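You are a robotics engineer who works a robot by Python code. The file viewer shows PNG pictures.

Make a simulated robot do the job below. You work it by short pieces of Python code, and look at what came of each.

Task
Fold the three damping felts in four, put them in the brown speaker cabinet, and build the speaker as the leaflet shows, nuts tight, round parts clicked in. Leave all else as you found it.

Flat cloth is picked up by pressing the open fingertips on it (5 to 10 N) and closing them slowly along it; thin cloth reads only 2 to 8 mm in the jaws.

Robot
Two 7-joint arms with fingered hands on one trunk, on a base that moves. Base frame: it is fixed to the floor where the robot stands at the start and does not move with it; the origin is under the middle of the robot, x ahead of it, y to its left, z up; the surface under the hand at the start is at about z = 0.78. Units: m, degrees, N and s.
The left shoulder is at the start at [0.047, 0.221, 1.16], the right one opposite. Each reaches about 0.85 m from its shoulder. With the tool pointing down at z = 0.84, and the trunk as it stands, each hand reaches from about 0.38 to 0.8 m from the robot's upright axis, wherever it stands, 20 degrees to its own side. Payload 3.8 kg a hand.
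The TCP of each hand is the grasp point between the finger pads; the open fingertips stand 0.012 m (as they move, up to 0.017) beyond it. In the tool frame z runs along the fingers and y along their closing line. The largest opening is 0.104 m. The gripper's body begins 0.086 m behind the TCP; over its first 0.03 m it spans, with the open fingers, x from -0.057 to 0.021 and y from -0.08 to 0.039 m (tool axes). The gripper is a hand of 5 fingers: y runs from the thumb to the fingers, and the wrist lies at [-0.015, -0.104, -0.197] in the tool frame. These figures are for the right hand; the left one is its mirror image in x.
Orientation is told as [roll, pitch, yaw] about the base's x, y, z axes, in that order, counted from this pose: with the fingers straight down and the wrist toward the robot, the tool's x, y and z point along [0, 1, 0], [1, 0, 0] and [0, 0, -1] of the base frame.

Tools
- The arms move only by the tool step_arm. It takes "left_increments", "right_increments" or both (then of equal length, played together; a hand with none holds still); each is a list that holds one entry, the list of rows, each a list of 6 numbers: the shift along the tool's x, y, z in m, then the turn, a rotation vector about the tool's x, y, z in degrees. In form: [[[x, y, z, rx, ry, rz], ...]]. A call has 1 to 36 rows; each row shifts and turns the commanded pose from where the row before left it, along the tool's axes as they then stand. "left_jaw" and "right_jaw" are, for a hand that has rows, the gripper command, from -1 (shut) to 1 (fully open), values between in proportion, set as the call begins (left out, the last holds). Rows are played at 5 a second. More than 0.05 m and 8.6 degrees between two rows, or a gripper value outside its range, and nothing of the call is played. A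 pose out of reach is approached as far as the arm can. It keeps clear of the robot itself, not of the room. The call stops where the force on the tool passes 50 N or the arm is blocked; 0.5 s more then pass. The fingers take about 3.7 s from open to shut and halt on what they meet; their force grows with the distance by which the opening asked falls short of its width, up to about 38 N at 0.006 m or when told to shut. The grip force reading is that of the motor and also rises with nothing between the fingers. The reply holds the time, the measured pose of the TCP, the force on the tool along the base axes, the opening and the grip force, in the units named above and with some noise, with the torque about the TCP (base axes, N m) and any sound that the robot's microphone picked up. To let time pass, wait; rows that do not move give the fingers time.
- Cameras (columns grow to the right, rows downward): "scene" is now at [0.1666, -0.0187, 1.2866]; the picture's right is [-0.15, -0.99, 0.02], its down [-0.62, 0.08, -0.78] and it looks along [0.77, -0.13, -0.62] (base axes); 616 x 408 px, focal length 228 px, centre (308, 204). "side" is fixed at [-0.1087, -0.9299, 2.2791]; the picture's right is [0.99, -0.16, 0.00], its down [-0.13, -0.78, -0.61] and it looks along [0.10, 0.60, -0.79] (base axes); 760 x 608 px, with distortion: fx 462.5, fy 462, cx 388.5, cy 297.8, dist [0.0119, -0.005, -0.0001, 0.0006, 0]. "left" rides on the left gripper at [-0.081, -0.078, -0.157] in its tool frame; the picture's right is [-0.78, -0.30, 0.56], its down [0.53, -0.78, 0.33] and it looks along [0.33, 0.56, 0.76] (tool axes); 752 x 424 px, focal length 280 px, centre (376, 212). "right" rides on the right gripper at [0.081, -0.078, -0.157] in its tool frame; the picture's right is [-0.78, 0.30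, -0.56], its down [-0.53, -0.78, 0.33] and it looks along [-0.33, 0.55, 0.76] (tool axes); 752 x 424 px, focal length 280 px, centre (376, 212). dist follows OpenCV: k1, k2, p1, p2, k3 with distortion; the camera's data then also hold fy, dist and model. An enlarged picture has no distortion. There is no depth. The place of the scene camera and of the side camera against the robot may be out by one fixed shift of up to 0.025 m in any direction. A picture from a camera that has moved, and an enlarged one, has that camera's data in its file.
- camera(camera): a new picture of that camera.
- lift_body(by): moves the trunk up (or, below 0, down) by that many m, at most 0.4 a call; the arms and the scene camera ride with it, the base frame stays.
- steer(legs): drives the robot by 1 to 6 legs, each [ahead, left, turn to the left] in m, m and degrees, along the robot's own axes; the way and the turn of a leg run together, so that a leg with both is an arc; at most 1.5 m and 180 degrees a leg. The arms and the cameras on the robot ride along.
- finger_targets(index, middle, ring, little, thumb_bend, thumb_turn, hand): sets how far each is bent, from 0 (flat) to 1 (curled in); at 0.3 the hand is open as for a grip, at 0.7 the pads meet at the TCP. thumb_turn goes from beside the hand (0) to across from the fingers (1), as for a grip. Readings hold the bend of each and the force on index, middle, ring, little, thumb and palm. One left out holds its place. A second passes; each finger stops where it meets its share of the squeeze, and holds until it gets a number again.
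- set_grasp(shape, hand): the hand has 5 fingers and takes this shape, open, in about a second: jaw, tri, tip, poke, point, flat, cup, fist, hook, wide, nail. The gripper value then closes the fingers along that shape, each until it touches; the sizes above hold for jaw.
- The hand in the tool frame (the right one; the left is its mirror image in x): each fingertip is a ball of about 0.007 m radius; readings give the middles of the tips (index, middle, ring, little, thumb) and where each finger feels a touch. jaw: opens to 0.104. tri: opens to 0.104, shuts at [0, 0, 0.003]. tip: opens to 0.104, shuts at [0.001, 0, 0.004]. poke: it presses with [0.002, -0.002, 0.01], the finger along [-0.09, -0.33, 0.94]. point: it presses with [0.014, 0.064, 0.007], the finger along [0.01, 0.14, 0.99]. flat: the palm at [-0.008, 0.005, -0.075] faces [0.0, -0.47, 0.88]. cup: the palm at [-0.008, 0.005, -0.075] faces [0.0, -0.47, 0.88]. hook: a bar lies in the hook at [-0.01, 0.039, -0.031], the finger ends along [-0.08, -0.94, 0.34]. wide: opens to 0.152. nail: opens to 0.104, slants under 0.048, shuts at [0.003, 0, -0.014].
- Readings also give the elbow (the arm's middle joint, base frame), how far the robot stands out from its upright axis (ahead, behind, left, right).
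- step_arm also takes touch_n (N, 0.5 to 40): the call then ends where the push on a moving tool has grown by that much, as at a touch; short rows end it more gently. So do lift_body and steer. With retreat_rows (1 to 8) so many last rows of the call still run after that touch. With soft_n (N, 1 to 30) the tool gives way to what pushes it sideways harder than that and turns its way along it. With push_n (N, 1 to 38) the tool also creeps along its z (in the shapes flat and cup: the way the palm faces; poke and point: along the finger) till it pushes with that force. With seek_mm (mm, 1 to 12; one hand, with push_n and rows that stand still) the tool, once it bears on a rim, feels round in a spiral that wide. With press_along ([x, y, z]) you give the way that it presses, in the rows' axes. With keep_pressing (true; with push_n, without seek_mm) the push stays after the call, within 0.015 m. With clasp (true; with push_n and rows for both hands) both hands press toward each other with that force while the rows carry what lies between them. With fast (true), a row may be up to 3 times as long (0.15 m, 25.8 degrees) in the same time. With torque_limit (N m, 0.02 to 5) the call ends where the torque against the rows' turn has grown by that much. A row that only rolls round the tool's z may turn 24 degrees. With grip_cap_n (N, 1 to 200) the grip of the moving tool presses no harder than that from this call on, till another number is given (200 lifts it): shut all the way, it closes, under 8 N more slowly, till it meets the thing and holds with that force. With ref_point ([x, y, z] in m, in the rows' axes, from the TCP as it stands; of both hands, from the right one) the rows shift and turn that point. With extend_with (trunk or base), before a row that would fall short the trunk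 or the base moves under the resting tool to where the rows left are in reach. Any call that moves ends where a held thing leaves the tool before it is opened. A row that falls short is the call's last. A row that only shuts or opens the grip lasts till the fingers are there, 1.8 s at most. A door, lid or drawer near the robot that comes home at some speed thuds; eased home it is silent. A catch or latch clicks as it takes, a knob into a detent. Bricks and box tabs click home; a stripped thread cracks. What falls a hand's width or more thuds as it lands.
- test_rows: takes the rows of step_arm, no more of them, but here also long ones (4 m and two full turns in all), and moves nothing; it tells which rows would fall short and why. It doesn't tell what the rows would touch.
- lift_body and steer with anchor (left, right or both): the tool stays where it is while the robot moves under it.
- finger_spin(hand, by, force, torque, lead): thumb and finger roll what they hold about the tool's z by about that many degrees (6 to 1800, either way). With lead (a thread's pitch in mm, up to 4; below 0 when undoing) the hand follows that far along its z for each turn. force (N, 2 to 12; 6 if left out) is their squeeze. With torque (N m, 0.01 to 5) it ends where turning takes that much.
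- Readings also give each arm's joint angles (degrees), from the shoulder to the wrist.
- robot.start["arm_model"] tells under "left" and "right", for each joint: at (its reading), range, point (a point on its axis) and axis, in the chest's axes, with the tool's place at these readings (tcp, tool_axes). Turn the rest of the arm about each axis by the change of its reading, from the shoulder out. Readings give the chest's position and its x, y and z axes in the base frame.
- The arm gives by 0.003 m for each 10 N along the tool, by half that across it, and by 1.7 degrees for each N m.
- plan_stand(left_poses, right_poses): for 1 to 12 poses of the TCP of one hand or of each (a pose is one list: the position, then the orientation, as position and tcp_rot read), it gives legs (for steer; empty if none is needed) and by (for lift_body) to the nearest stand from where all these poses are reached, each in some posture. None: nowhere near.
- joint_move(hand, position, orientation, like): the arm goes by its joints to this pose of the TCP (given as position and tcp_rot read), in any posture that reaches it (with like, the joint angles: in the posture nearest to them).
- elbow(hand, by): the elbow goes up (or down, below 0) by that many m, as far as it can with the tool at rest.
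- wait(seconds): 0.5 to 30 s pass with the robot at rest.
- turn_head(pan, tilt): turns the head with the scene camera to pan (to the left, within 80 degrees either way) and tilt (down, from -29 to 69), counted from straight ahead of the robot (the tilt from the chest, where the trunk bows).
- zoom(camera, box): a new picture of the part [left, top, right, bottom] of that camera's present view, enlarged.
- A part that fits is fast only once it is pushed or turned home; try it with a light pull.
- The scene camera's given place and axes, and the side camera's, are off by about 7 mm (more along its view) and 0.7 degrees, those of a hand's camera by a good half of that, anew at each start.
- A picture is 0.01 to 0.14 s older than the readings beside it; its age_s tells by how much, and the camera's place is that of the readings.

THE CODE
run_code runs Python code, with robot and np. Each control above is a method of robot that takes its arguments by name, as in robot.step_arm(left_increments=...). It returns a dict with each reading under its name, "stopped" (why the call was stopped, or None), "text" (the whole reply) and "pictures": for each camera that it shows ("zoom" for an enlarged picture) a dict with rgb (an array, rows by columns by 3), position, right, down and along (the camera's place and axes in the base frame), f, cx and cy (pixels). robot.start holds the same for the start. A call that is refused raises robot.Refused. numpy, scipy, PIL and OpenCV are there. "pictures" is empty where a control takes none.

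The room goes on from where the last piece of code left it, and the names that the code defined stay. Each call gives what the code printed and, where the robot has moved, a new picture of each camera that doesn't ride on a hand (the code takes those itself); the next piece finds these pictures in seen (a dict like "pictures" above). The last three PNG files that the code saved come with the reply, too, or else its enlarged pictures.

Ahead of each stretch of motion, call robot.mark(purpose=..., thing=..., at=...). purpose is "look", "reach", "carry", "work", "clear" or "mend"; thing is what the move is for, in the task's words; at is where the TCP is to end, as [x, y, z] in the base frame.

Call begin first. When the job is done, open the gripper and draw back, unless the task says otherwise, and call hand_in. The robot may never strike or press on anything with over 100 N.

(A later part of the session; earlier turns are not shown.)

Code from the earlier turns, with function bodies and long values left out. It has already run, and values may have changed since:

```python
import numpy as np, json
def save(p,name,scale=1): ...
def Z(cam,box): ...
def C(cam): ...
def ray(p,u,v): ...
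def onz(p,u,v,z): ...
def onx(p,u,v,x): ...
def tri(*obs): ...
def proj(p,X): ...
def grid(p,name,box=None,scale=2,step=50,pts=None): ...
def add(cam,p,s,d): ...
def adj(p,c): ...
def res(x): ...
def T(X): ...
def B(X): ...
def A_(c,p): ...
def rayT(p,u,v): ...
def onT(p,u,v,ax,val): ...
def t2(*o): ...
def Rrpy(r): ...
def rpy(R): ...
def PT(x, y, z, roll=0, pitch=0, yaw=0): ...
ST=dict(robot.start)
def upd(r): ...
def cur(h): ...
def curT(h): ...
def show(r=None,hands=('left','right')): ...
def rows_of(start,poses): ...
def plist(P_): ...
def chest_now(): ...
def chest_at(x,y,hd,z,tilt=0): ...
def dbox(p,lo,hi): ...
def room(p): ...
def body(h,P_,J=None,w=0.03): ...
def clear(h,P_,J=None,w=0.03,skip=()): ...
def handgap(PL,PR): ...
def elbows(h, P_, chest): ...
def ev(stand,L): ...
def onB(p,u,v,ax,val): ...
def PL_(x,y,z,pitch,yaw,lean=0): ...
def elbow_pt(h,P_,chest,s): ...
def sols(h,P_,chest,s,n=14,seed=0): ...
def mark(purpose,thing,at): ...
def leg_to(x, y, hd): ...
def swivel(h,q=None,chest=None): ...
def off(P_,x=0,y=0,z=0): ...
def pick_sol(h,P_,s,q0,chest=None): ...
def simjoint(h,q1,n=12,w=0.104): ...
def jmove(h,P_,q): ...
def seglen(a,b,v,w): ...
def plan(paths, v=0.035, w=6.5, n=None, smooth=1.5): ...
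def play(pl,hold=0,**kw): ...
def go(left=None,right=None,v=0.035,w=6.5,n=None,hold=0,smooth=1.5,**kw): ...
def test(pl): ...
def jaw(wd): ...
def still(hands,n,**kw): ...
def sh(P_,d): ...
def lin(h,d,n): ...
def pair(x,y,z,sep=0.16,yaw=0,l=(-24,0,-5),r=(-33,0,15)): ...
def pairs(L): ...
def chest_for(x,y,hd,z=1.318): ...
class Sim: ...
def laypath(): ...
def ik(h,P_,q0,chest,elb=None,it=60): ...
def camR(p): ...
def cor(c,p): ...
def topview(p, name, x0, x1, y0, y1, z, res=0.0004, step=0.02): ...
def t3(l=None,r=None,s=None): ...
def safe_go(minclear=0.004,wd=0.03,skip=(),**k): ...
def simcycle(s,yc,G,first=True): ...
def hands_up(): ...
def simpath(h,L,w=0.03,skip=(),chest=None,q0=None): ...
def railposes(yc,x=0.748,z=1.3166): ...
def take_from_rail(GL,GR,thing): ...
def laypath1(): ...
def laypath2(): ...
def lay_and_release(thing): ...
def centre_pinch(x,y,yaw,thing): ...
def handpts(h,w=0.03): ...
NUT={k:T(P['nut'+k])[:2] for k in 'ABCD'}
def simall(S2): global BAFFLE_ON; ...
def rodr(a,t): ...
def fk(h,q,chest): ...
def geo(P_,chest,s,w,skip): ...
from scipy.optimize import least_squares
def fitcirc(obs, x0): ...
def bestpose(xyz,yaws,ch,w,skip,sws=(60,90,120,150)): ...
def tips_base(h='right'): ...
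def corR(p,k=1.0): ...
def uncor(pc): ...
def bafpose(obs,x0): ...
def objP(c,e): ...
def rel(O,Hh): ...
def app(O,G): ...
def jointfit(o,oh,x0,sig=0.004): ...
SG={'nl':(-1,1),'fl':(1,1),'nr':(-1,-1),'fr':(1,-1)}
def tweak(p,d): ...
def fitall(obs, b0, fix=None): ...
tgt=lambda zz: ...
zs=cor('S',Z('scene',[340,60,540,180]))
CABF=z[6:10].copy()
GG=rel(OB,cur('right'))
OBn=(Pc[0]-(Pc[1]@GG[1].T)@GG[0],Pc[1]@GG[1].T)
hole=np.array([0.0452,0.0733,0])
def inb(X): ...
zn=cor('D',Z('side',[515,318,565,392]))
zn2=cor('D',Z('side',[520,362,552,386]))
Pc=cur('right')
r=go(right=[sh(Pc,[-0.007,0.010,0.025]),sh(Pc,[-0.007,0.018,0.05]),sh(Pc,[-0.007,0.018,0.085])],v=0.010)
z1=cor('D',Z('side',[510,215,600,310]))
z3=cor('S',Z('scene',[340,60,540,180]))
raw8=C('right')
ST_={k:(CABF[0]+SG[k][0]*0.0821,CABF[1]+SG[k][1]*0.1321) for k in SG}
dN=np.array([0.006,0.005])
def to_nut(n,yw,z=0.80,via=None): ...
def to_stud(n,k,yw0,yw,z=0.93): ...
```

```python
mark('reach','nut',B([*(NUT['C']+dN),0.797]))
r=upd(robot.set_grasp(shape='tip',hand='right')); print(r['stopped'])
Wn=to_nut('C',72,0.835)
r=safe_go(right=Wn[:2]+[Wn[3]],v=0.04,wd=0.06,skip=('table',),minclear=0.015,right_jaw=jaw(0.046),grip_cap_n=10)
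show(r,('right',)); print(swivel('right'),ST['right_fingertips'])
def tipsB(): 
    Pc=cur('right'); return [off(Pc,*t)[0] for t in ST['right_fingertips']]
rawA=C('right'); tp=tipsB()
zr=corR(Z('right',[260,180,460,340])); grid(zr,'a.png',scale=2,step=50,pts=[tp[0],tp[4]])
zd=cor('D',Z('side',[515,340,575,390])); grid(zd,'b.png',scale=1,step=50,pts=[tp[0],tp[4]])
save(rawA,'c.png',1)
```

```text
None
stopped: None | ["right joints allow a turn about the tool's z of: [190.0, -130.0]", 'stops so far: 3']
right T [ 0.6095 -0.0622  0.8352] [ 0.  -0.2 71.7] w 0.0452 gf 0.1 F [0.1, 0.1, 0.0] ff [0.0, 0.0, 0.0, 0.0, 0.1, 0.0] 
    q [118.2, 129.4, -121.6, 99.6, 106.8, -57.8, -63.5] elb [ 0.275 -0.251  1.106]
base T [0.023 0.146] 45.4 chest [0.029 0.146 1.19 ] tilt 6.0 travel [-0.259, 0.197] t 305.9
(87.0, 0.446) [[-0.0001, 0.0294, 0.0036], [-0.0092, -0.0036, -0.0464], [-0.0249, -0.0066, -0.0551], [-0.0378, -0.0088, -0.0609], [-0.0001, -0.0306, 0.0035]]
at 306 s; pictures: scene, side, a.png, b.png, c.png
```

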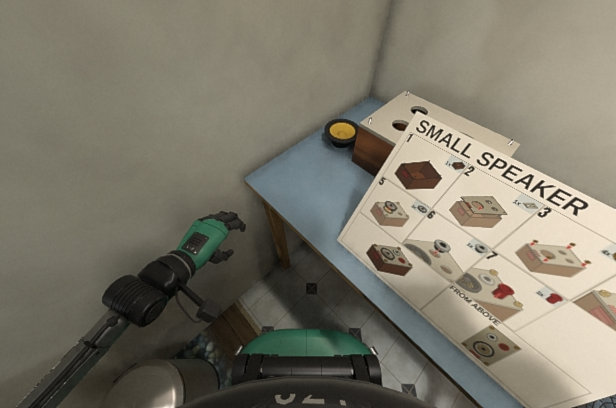

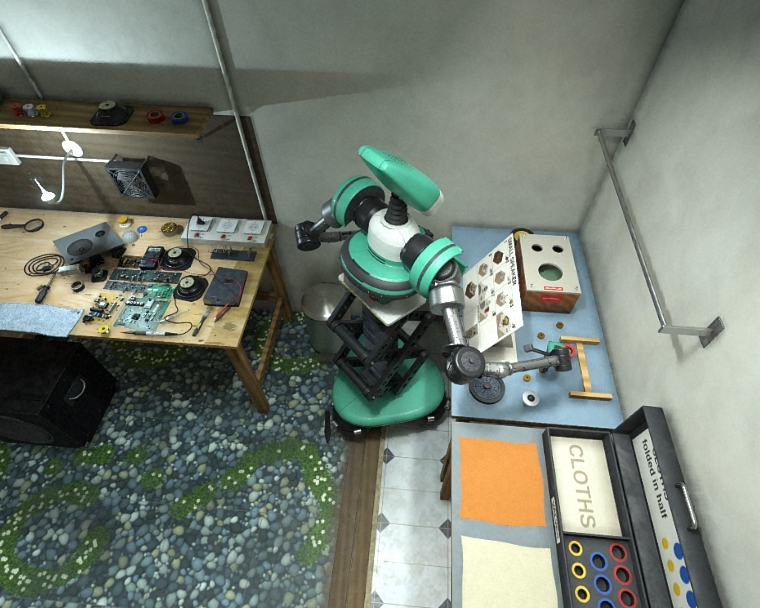

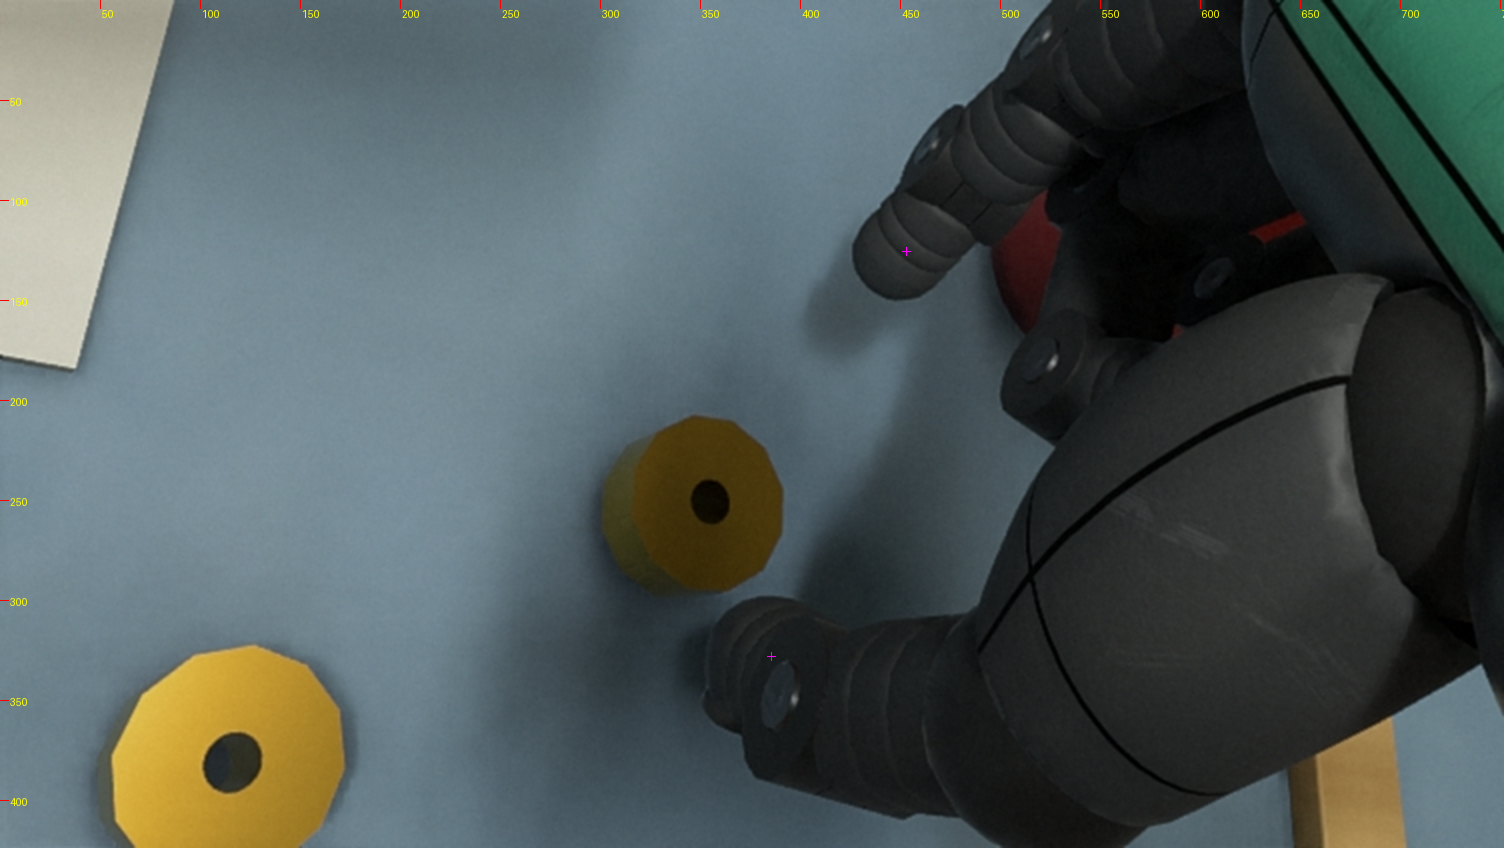

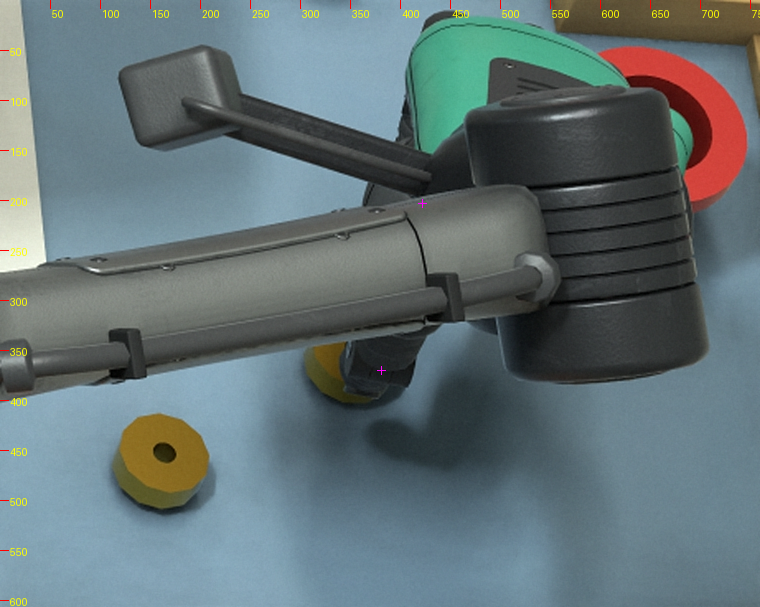

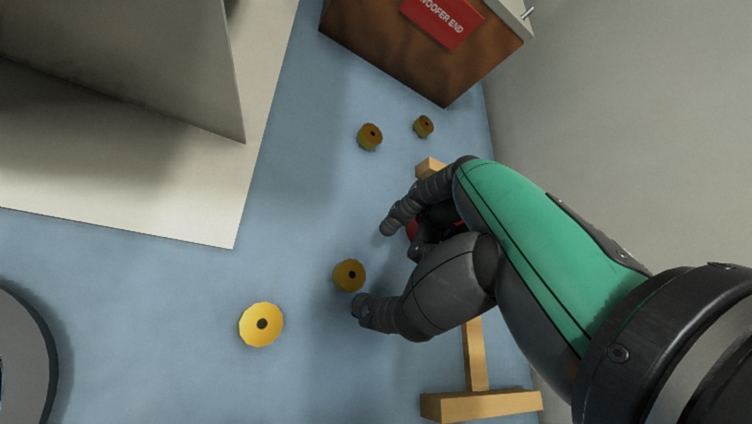

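```python
zp=cor('D',Z('side',[540,330,600,378])); grid(zp,'a.png',scale=2,step=50)
zq=corR(Z('right',[390,170,510,280])); 
im=dict(zq); im['rgb']=np.clip((zq['rgb']/255.)**0.55*255,0,255).astype(np.uint8); grid(im,'b.png',scale=2,step=50)
print(ST['right_touch'] if 'right_touch' in r else None, r['text'][:1500])
```

```text
None t: 305.9
left_position: [0.284, 0.4748, 0.7697]
left_tcp_rot: [0.3, -24.0, 9.5]
left_wrist_force: [0.4, 0.9, -0.3]
left_wrist_torque: [-0.08, 0.01, -0.1]
left_width: 0.046
left_gripper_force: 0.0
left_shape: jaw
left_bend: [0.53, 0.52, 0.53, 0.53, 0.52, 1.0]
left_finger forces: [0.0, 0.0, 0.0, 0.1, 0.1, 0.0]
left_fingertips: [[-0.0056, 0.0294, 0.0035], [0.0107, 0.0296, 0.0037], [0.028, 0.0294, 0.0], [0.0421, 0.0325, -0.0123], [-0.0007, -0.0317, 0.0032]]
left_joint angles: [-31.7, 33.0, -7.3, 127.6, 14.2, -22.1, 7.5]
left_elbow: [-0.215, 0.417, 0.97]
right_position: [0.5769, -0.2062, 0.8352]
right_tcp_rot: [0.0, -0.2, 57.9]
right_wrist_force: [0.1, 0.1, 0.0]
right_wrist_torque: [-0.04, 0.03, 0.02]
right_width: 0.0452
right_gripper_force: 0.1
right_shape: tip
right_bend: [0.52, 0.93, 0.95, 0.96, 0.52, 1.0]
right_finger forces: [0.0, 0.0, 0.0, 0.0, 0.1, 0.0]
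right_fingertips: [[-0.0001, 0.0294, 0.0036], [-0.0092, -0.0036, -0.0464], [-0.0249, -0.0066, -0.0551], [-0.0378, -0.0088, -0.0609], [-0.0001, -0.0306, 0.0035]]
right_joint angles: [118.2, 129.4, -121.6, 99.6, 106.8, -57.8, -63.5]
right_elbow: [0.2069, -0.3091, 1.106]
right joints allow a turn about the tool's z of: [190.0, -130.0]
trunk travel left (down, up): [-0.259, 0.197]
robot x, y, heading: [0.0576, 0.1366, 31.6]
stands out: [0.42, 0.38, 0.44, 0.69]
chest position: [0.0633, 0.1344, 1.1899]
chest axes: [[0.847, 0.5212, -0.1049], [-0.5234, 0.8521, 0.0077], [0.0934, 0.0483, 0.9945]]
head pan, tilt: [-0.1, 50.0]
stops so
at 306 s; pictures: a.png, b.png
```

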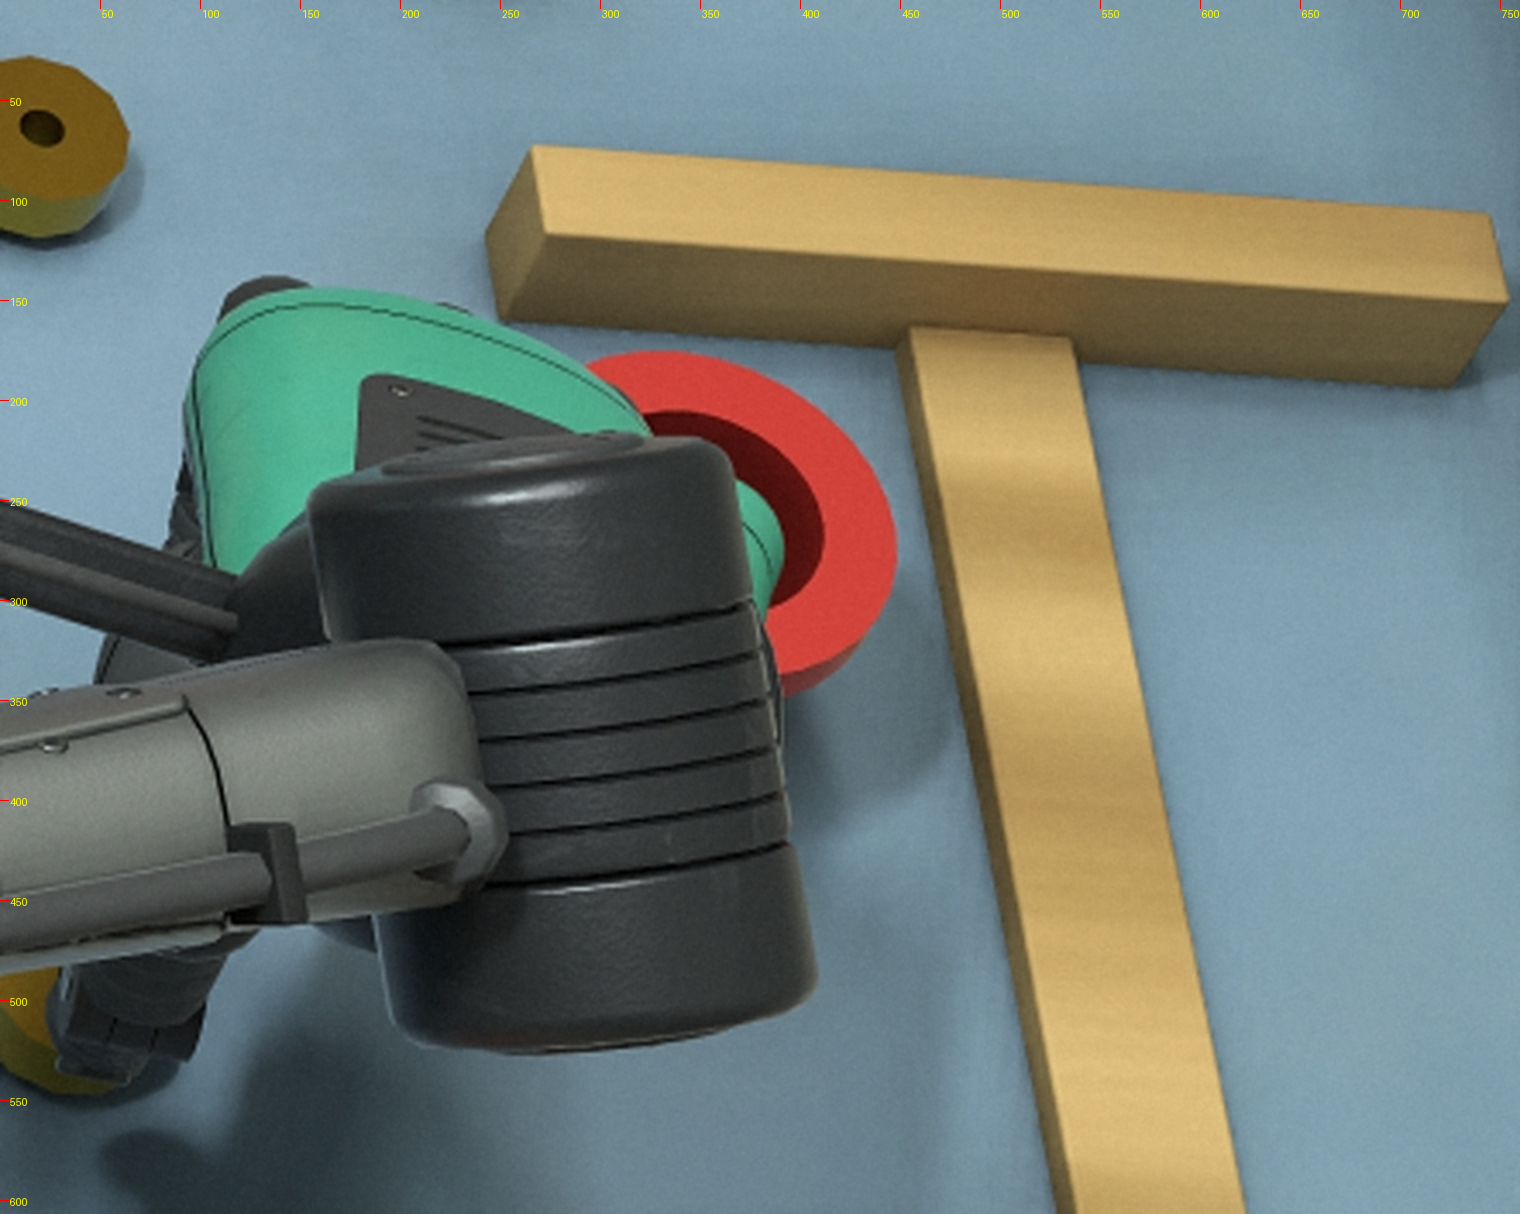

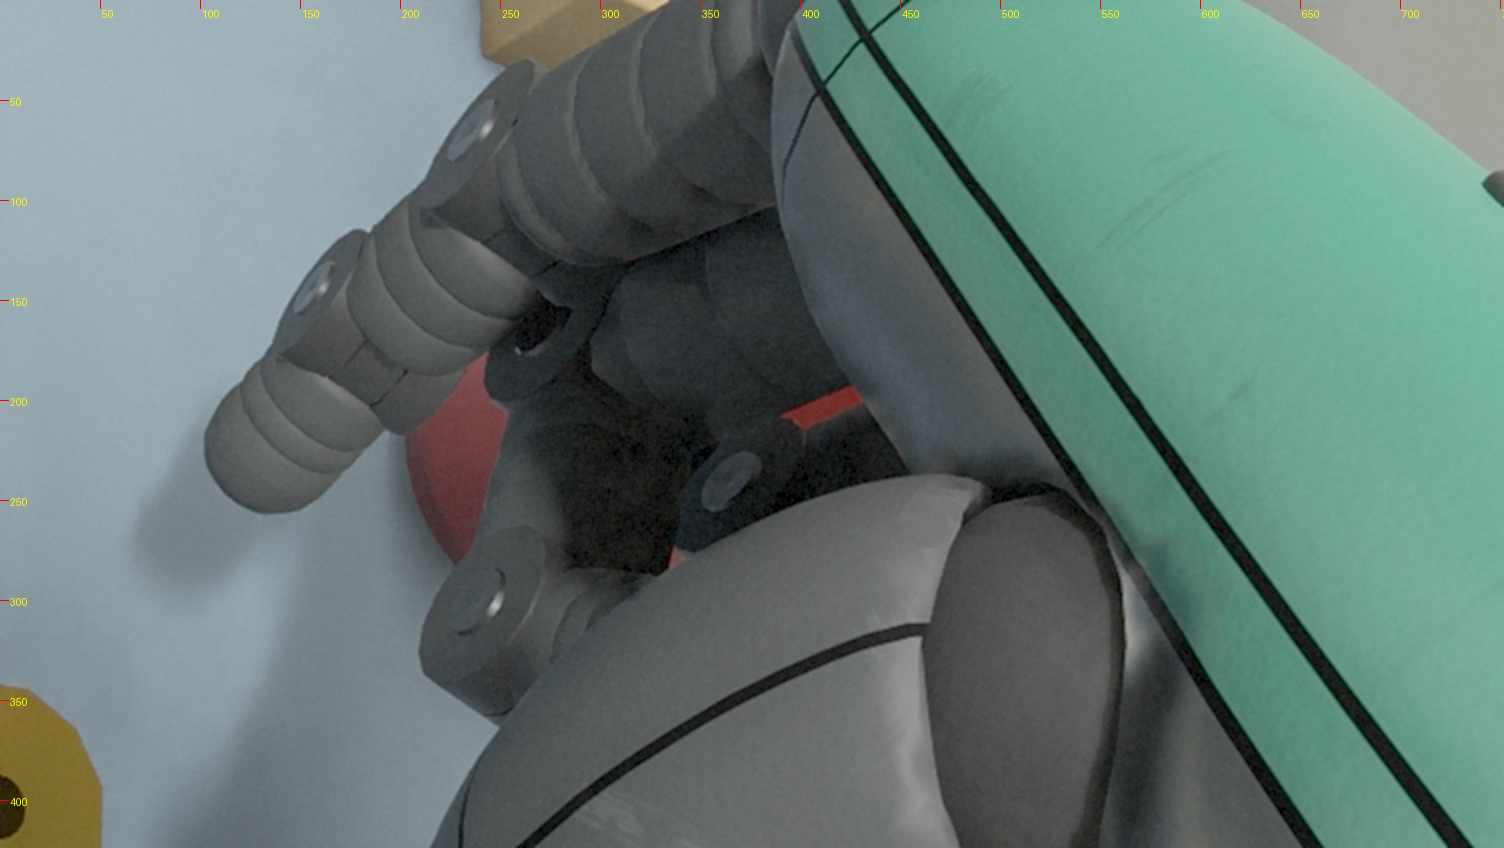

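```python
fl_=fitcirc([(zp,[(590/2,364/2),(670/2,350/2),(780/2,380/2),(860/2,455/2),(897/2,550/2),(870/2,630/2),(790/2,675/2)])],[0.68,0,0.84,0.026]); print('port free z',fl_)
pts=np.array([onT(zp,u,v,2,0.84) for u,v in [(590,364),(670,350),(780,380),(860,455),(897,550),(870,630),(790,675)]]); print(pts.round(4))
# nearest approach of fingertips to old port along last path
old=np.array([0.597,0.010]); best=9
for z_ in np.linspace(0.93,0.835,20):
    P_=PT(0.609,-0.0625,z_,0,0,72)
    for t in [(0,0.0294,0.0036),(0,0.04,-0.02),(0,0.05,-0.04)]:
        X=T(off(P_,*t)[0]); d=np.hypot(max(0,np.hypot(*(X[:2]-old))-0.026),max(0,X[2]-0.84))-0.008; best=min(best,d)
print('least gap to old port',best)
za=cor('D',Z('side',[440,210,640,430])); save(za,'a.png',2)
for nm,(u,v) in {'C':(710,501),'D':(233,762)}.items():
    print(nm,[onT(zr,u,v,2,zz).round(4) for zz in (0.79,0.795,0.80)])
for nm,(u,v) in {'A':(1088,107),'B':(783,279),'C':(808,832),'D':(549,973)}.items(): print(nm,onT(zn,u,v,2,0.80).round(4))
```

```text
port free z (array([ 0.1311, -0.9258,  2.2585,  0.    ]), np.float64(2.5649042974585796e-08))
[[ 0.7478 -0.0368  0.84  ]
 [ 0.7708 -0.0304  0.84  ]
 [ 0.7994 -0.0377  0.84  ]
 [ 0.8166 -0.0601  0.84  ]
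 [ 0.8206 -0.0893  0.84  ]
 [ 0.8083 -0.1147  0.84  ]
 [ 0.7841 -0.1301  0.84  ]]
least gap to old port 0.014077508895564618
C [array([ 0.7688, -0.1322,  0.79  ]), array([ 0.7622, -0.1318,  0.795 ]), array([ 0.7556, -0.1313,  0.8   ])]
D [array([ 0.5912, -0.1816,  0.79  ]), array([ 0.589 , -0.1799,  0.795 ]), array([ 0.5868, -0.1782,  0.8   ])]
A [0.9367 0.1232 0.8   ]
B [0.7802 0.018  0.8   ]
C [ 0.7432 -0.2457  0.8   ]
D [ 0.6307 -0.3138  0.8   ]
at 306 s; pictures: a.png
```

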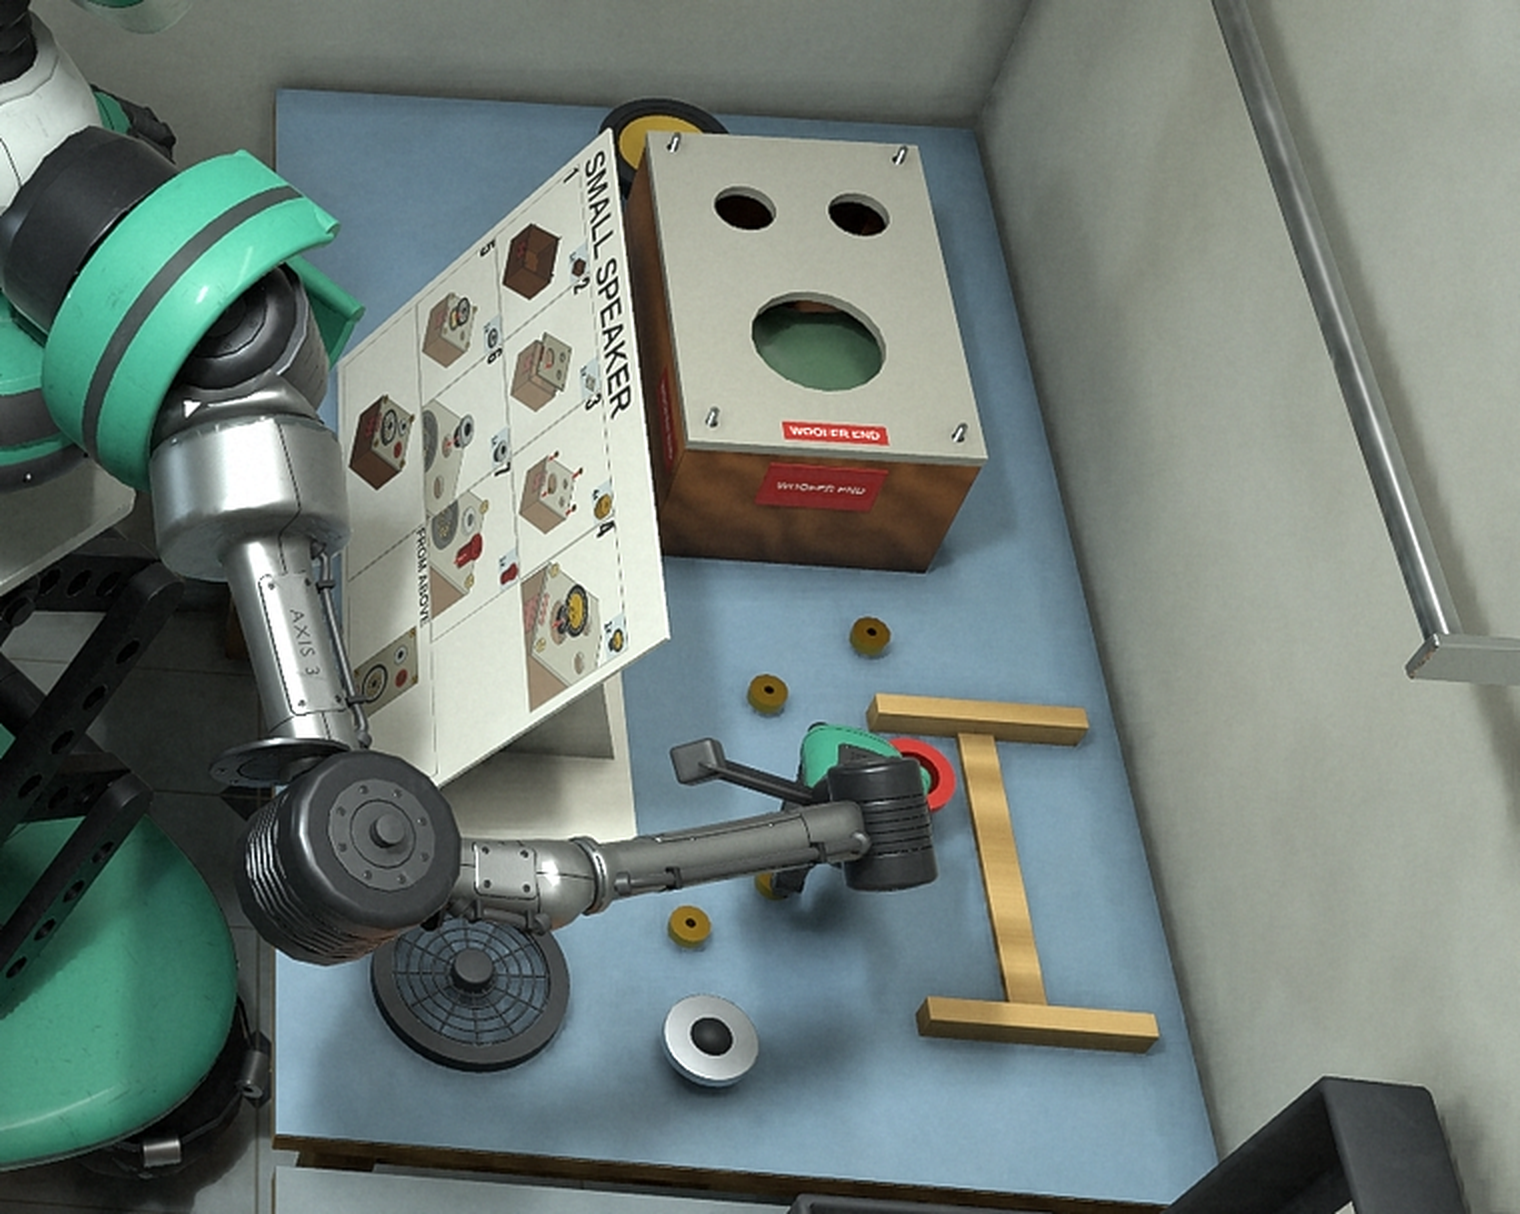

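```python
o2=lambda p,u,v,zz: onT(p,u/2,v/2,2,zz)
pts=np.array([o2(zp,u,v,0.84) for u,v in [(590,364),(670,350),(780,380),(860,455),(897,550),(870,630),(790,675)]])
s=least_squares(lambda c: np.hypot(pts[:,0]-c[0],pts[:,1]-c[1])-c[2],[0.68,0,0.026]); print('port',s.x,np.abs(s.fun).max()); PORT=s.x[:2]
for nm,(u,v) in {'C':(710,501),'D':(233,762)}.items():
    print(nm,[o2(zr,u,v,zz).round(4) for zz in (0.79,0.795,0.80)])
for nm,(u,v) in {'A':(1088,107),'B':(783,279),'C':(808,832),'D':(549,973)}.items(): print(nm,o2(zn,u,v,0.80).round(4))
# nut diameter from side, and depth from size in hand camera
print('dia side',np.linalg.norm(o2(zn,868,846,0.80)-o2(zn,749,820,0.80)))
for zz in (0.79,0.795,0.80): print(zz,'dia hand',np.linalg.norm(o2(zr,694,414,zz)-o2(zr,724,591,zz)))
a=corR(rawA)
for zz in (0.79,0.795,0.80): print(zz,'A',onT(a,426,123,2,zz).round(4),'B',onT(a,372,133,2,zz).round(4),'D',onT(a,262,324,2,zz).round(4))
```

```text
port [ 0.6868 -0.0068  0.027 ] 0.0005312895034500636
C [array([ 0.6128, -0.0638,  0.79  ]), array([ 0.6101, -0.065 ,  0.795 ]), array([ 0.6073, -0.0663,  0.8   ])]
D [array([ 0.5503, -0.1048,  0.79  ]), array([ 0.5492, -0.1051,  0.795 ]), array([ 0.548 , -0.1053,  0.8   ])]
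A [0.6916 0.1334 0.8   ]
B [0.6152 0.0791 0.8   ]
C [ 0.6037 -0.066   0.8   ]
D [ 0.5442 -0.1053  0.8   ]
dia side 0.025369069674076216
0.79 dia hand 0.02693291072022766
0.795 dia hand 0.026260275855897755
0.8 dia hand 0.025587640991567788
0.79 A [0.7048 0.1463 0.79  ] B [0.6244 0.0885 0.79  ] D [ 0.5502 -0.105   0.79  ]
0.795 A [0.6998 0.1397 0.795 ] B [0.6214 0.0834 0.795 ] D [ 0.5491 -0.1052  0.795 ]
0.8 A [0.6948 0.1332 0.8   ] B [0.6184 0.0783 0.8   ] D [ 0.5479 -0.1055  0.8   ]
at 306 s; pictures: none, as the robot has not moved
```

```python
NUTA={'A':np.array([0.6948,0.1332]),'B':np.array([0.6184,0.0785]),'C':np.array([0.6073,-0.0663]),'D':np.array([0.5479,-0.1055])}
x,y=NUTA['C']
r=go(right=[PT(x,y,0.818,0,0,65),PT(x,y,0.7995,0,0,62)],v=0.006,touch_n=2,right_jaw=jaw(0.038)); show(r,('right',))
if not r['stopped']:
    r=still(['right'],1,right_jaw=-1,grip_cap_n=9); show(r,('right',))
print(ST['right_fingertips'],r.get('right_touch'))
zr=corR(Z('right',[300,200,440,330])); grid(zr,'a.png',scale=2,step=50,pts=[cur('right')[0]])
```

```text
stopped: None | ["right joints allow a turn about the tool's z of: [180.0, -140.0]", 'stops so far: 3']
right T [ 0.6067 -0.0661  0.7994] [-0.1  0.3 62.4] w 0.0376 gf 0.1 F [0.1, 0.0, 0.1] ff [0.1, 0.0, 0.0, 0.0, 0.0, 0.0] 
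    q [117.4, 130.8, -126.9, 100.5, 102.9, -47.6, -56.3] elb [ 0.267 -0.251  1.103]
base T [0.023 0.146] 45.4 chest [0.029 0.146 1.19 ] tilt 6.0 travel [-0.259, 0.197] t 308.1
stopped: None | ["right joints allow a turn about the tool's z of: [180.0, -140.0]", 'stops so far: 3']
right T [ 0.6071 -0.0665  0.7993] [-0.1  0.2 62.4] w 0.0213 gf 3.4 F [0.0, 0.0, 0.0] ff [5.1, 0.0, 0.0, 0.0, 5.1, 0.0] 
    q [117.4, 130.8, -127.0, 100.4, 103.0, -47.7, -56.5] elb [ 0.267 -0.251  1.103]
base T [0.023 0.146] 45.4 chest [0.029 0.146 1.19 ] tilt 6.0 travel [-0.259, 0.197] t 309.6
[[-0.0006, 0.0159, 0.0037], [-0.01, -0.0039, -0.0518], [-0.0246, -0.0067, -0.0598], [-0.0357, -0.0071, -0.0663], [-0.0002, -0.0201, 0.0031]] [[-0.0019, 0.0107, 0.0041], None, None, None, [-0.0025, -0.0138, 0.0033]]
at 310 s; pictures: scene, side, a.png
```

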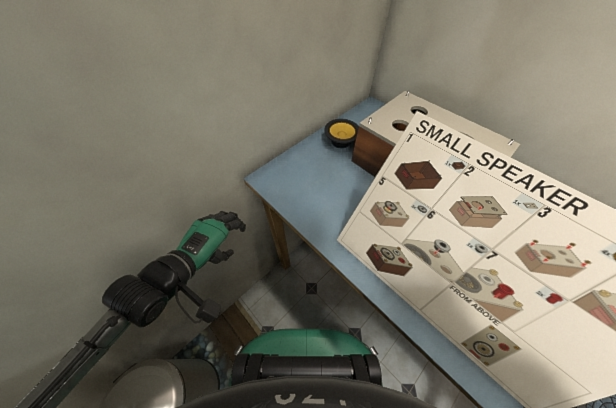

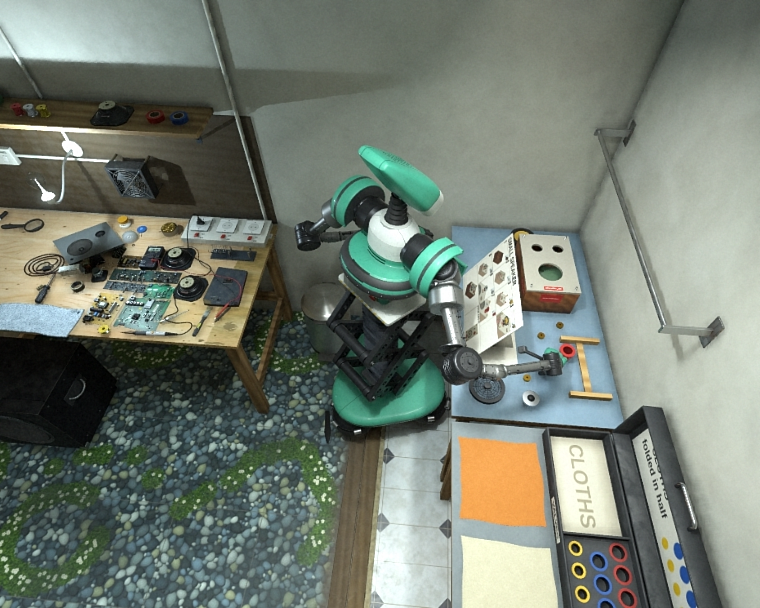

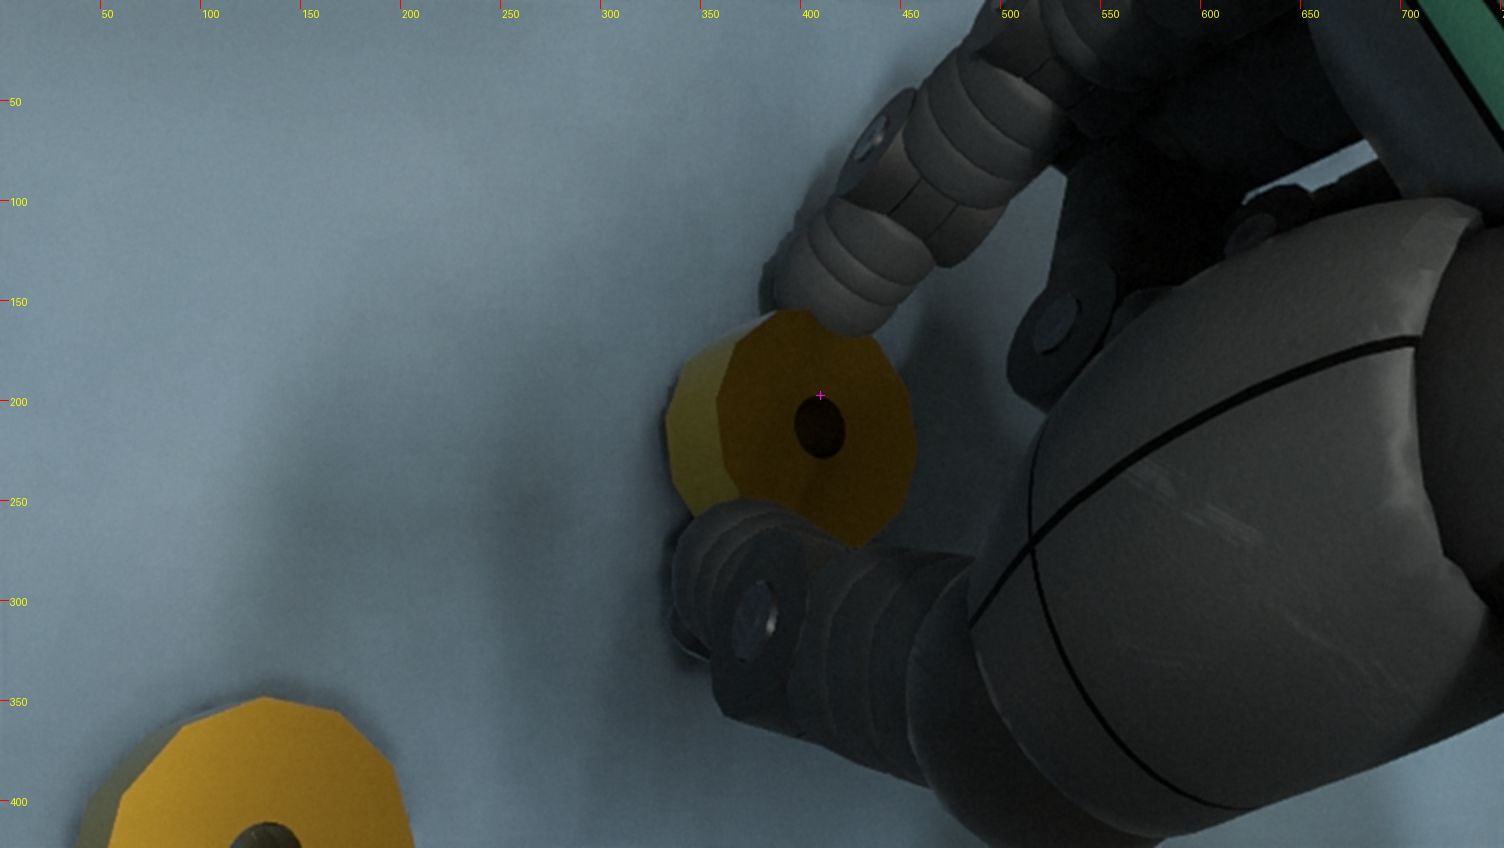

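```python
def intool(p,u,v,zt):
    Pc=cur('right'); o_,d_=ray(p,u/2,v/2); o_=Pc[1].T@(np.array(o_)-Pc[0]); d_=Pc[1].T@np.array(d_)
    return o_+d_*(zt-o_[2])/d_[2]
for zt in (-0.003,-0.001,0.001): print(zt,intool(zr,820,427,zt).round(4), np.linalg.norm(intool(zr,785,310,zt)-intool(zr,858,548,zt)), 'bottom', intool(zr,666,415,zt+0.012).round(4),intool(zr,717,400,zt).round(4))
sx,sy=ST_['fr']; print(sx,sy)
```

```text
-0.003 [ 0.0005 -0.0047 -0.003 ] 0.024955180442743863 bottom [ 0.0117 -0.0067  0.009 ] [ 0.0124 -0.008  -0.003 ]
-0.001 [-0.0006 -0.0037 -0.001 ] 0.025283145025145257 bottom [ 0.0108 -0.0058  0.011 ] [ 0.0115 -0.0071 -0.001 ]
0.001 [-0.0017 -0.0026  0.001 ] 0.025611109607546683 bottom [ 0.0099 -0.0049  0.013 ] [ 0.0105 -0.0061  0.001 ]
0.7250063120902861 0.21062235457174472
at 310 s; pictures: none, as the robot has not moved
```

```python
NT=np.array([-0.0017,-0.0022,0.0])   # nut axis in tool frame
def over(k,yw,z,nt,d=(0.004,0.002)):
    sx,sy=ST_[k]; return off(PT(sx+d[0],sy+d[1],z,0,0,yw),-nt[0],-nt[1],0)
mark('carry','nut',over('fr',62,0.945,NT)[0])
x,y=NUTA['C']
Wn=[PT(x,y,0.83,0,0,62),PT(x+0.005,y+0.005,0.90,0,0,62),PT(0.66,0.06,0.975,0,0,62),PT(0.715,0.18,0.99,0,0,62),over('fr',62,0.974,NT)]
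r=safe_go(right=Wn,v=0.03,wd=0.03,skip=('table',),minclear=0.015)
show(r,('right',)); print(swivel('right'),ST['right_fingertips'],r.get('right_touch'))
zr=corR(Z('right',[290,200,430,330])); grid(zr,'a.png',scale=2,step=50,pts=[cur('right')[0],B([sx+0.004,sy+0.002,0.935]),B([sx+0.004,sy+0.002,0.922])])
zd=cor('D',Z('side',[560,268,595,296])); grid(zd,'b.png',scale=1,step=50)
zs=cor('S',Z('scene',[490,105,550,155])); grid(zs,'c.png',scale=1,step=50)
```

```text
Traceback (most recent call last):
  File "code123", line 7, in <module>
    r=safe_go(right=Wn,v=0.03,wd=0.03,skip=('table',),minclear=0.015)
  File "code52", line 7, in safe_go
    if not ok: raise Exception(f"not moved: {t} {sm}")
               ^^^^^^^^^^^^^^^^^^^^^^^^^^^^^^^^^^^^^^^
Exception: not moved: ['every row is in reach'] {'right': {'worst': (0.008, 'leaf', 19), 'row': 3, 'n': 16, 'err': 0.0002, 'q': array([ 115.,   81., -113.,   89.,  100.,  -49.,  -12.]), 'sw': (94.8, 0.484, -0.126)}}
at 310 s; pictures: scene, side
```

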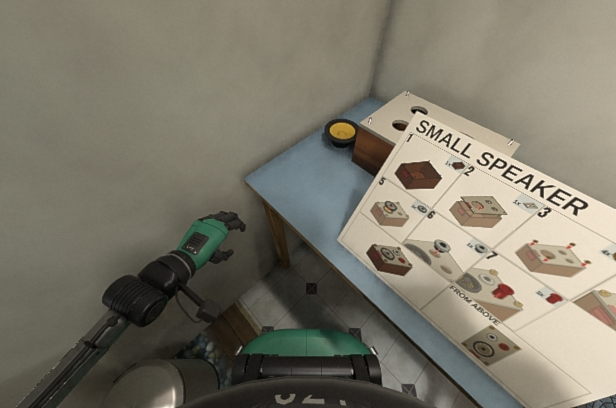

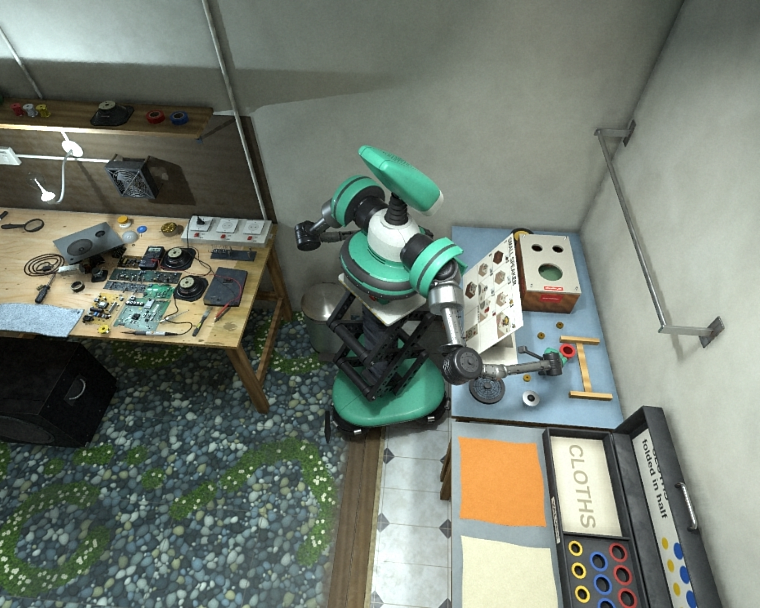

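```python
Wn=[PT(x,y,0.825,0,0,62),PT(x+0.018,y,0.868,0,0,62),PT(0.668,-0.02,0.925,0,0,62),PT(0.705,0.10,0.98,0,0,62),PT(0.724,0.19,0.988,0,0,62),over('fr',62,0.974,NT)]
r=safe_go(right=Wn,v=0.03,wd=0.03,skip=('table',),minclear=0.015)
show(r,('right',)); print(swivel('right'),ST['right_fingertips'],r.get('right_touch'))
zr=corR(Z('right',[290,200,430,330])); grid(zr,'a.png',scale=2,step=50,pts=[cur('right')[0],B([sx+0.004,sy+0.002,0.935]),B([sx+0.004,sy+0.002,0.922])])
zd=cor('D',Z('side',[560,268,595,296])); grid(zd,'b.png',scale=1,step=50)
zs=cor('S',Z('scene',[490,105,550,155])); grid(zs,'c.png',scale=1,step=50)
```

```text
stopped: None | ["right joints allow a turn about the tool's z of: [170.0, -70.0]", 'stops so far: 3']
right T [0.7296 0.2155 0.9752] [ 0.3 -0.1 61.6] w 0.0217 gf 3.6 F [0.0, 0.0, -0.5] ff [3.4, 0.1, 0.1, 0.0, 3.3, 0.1] 
    q [115.1, 79.9, -113.5, 87.5, 100.9, -49.1, -12.5] elb [ 0.463 -0.12   1.198]
base T [0.023 0.146] 45.4 chest [0.029 0.146 1.19 ] tilt 6.0 travel [-0.259, 0.197] t 313.3
(95.4, 0.489) [[-0.0006, 0.0159, 0.0037], [-0.0089, -0.0029, -0.0561], [-0.0249, -0.0057, -0.063], [-0.0366, -0.0076, -0.0672], [-0.0002, -0.0201, 0.0031]] [[-0.0021, 0.0108, 0.0047], None, None, None, [-0.0007, -0.0154, 0.0034]]
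at 313 s; pictures: scene, side, a.png, b.png, c.png
```

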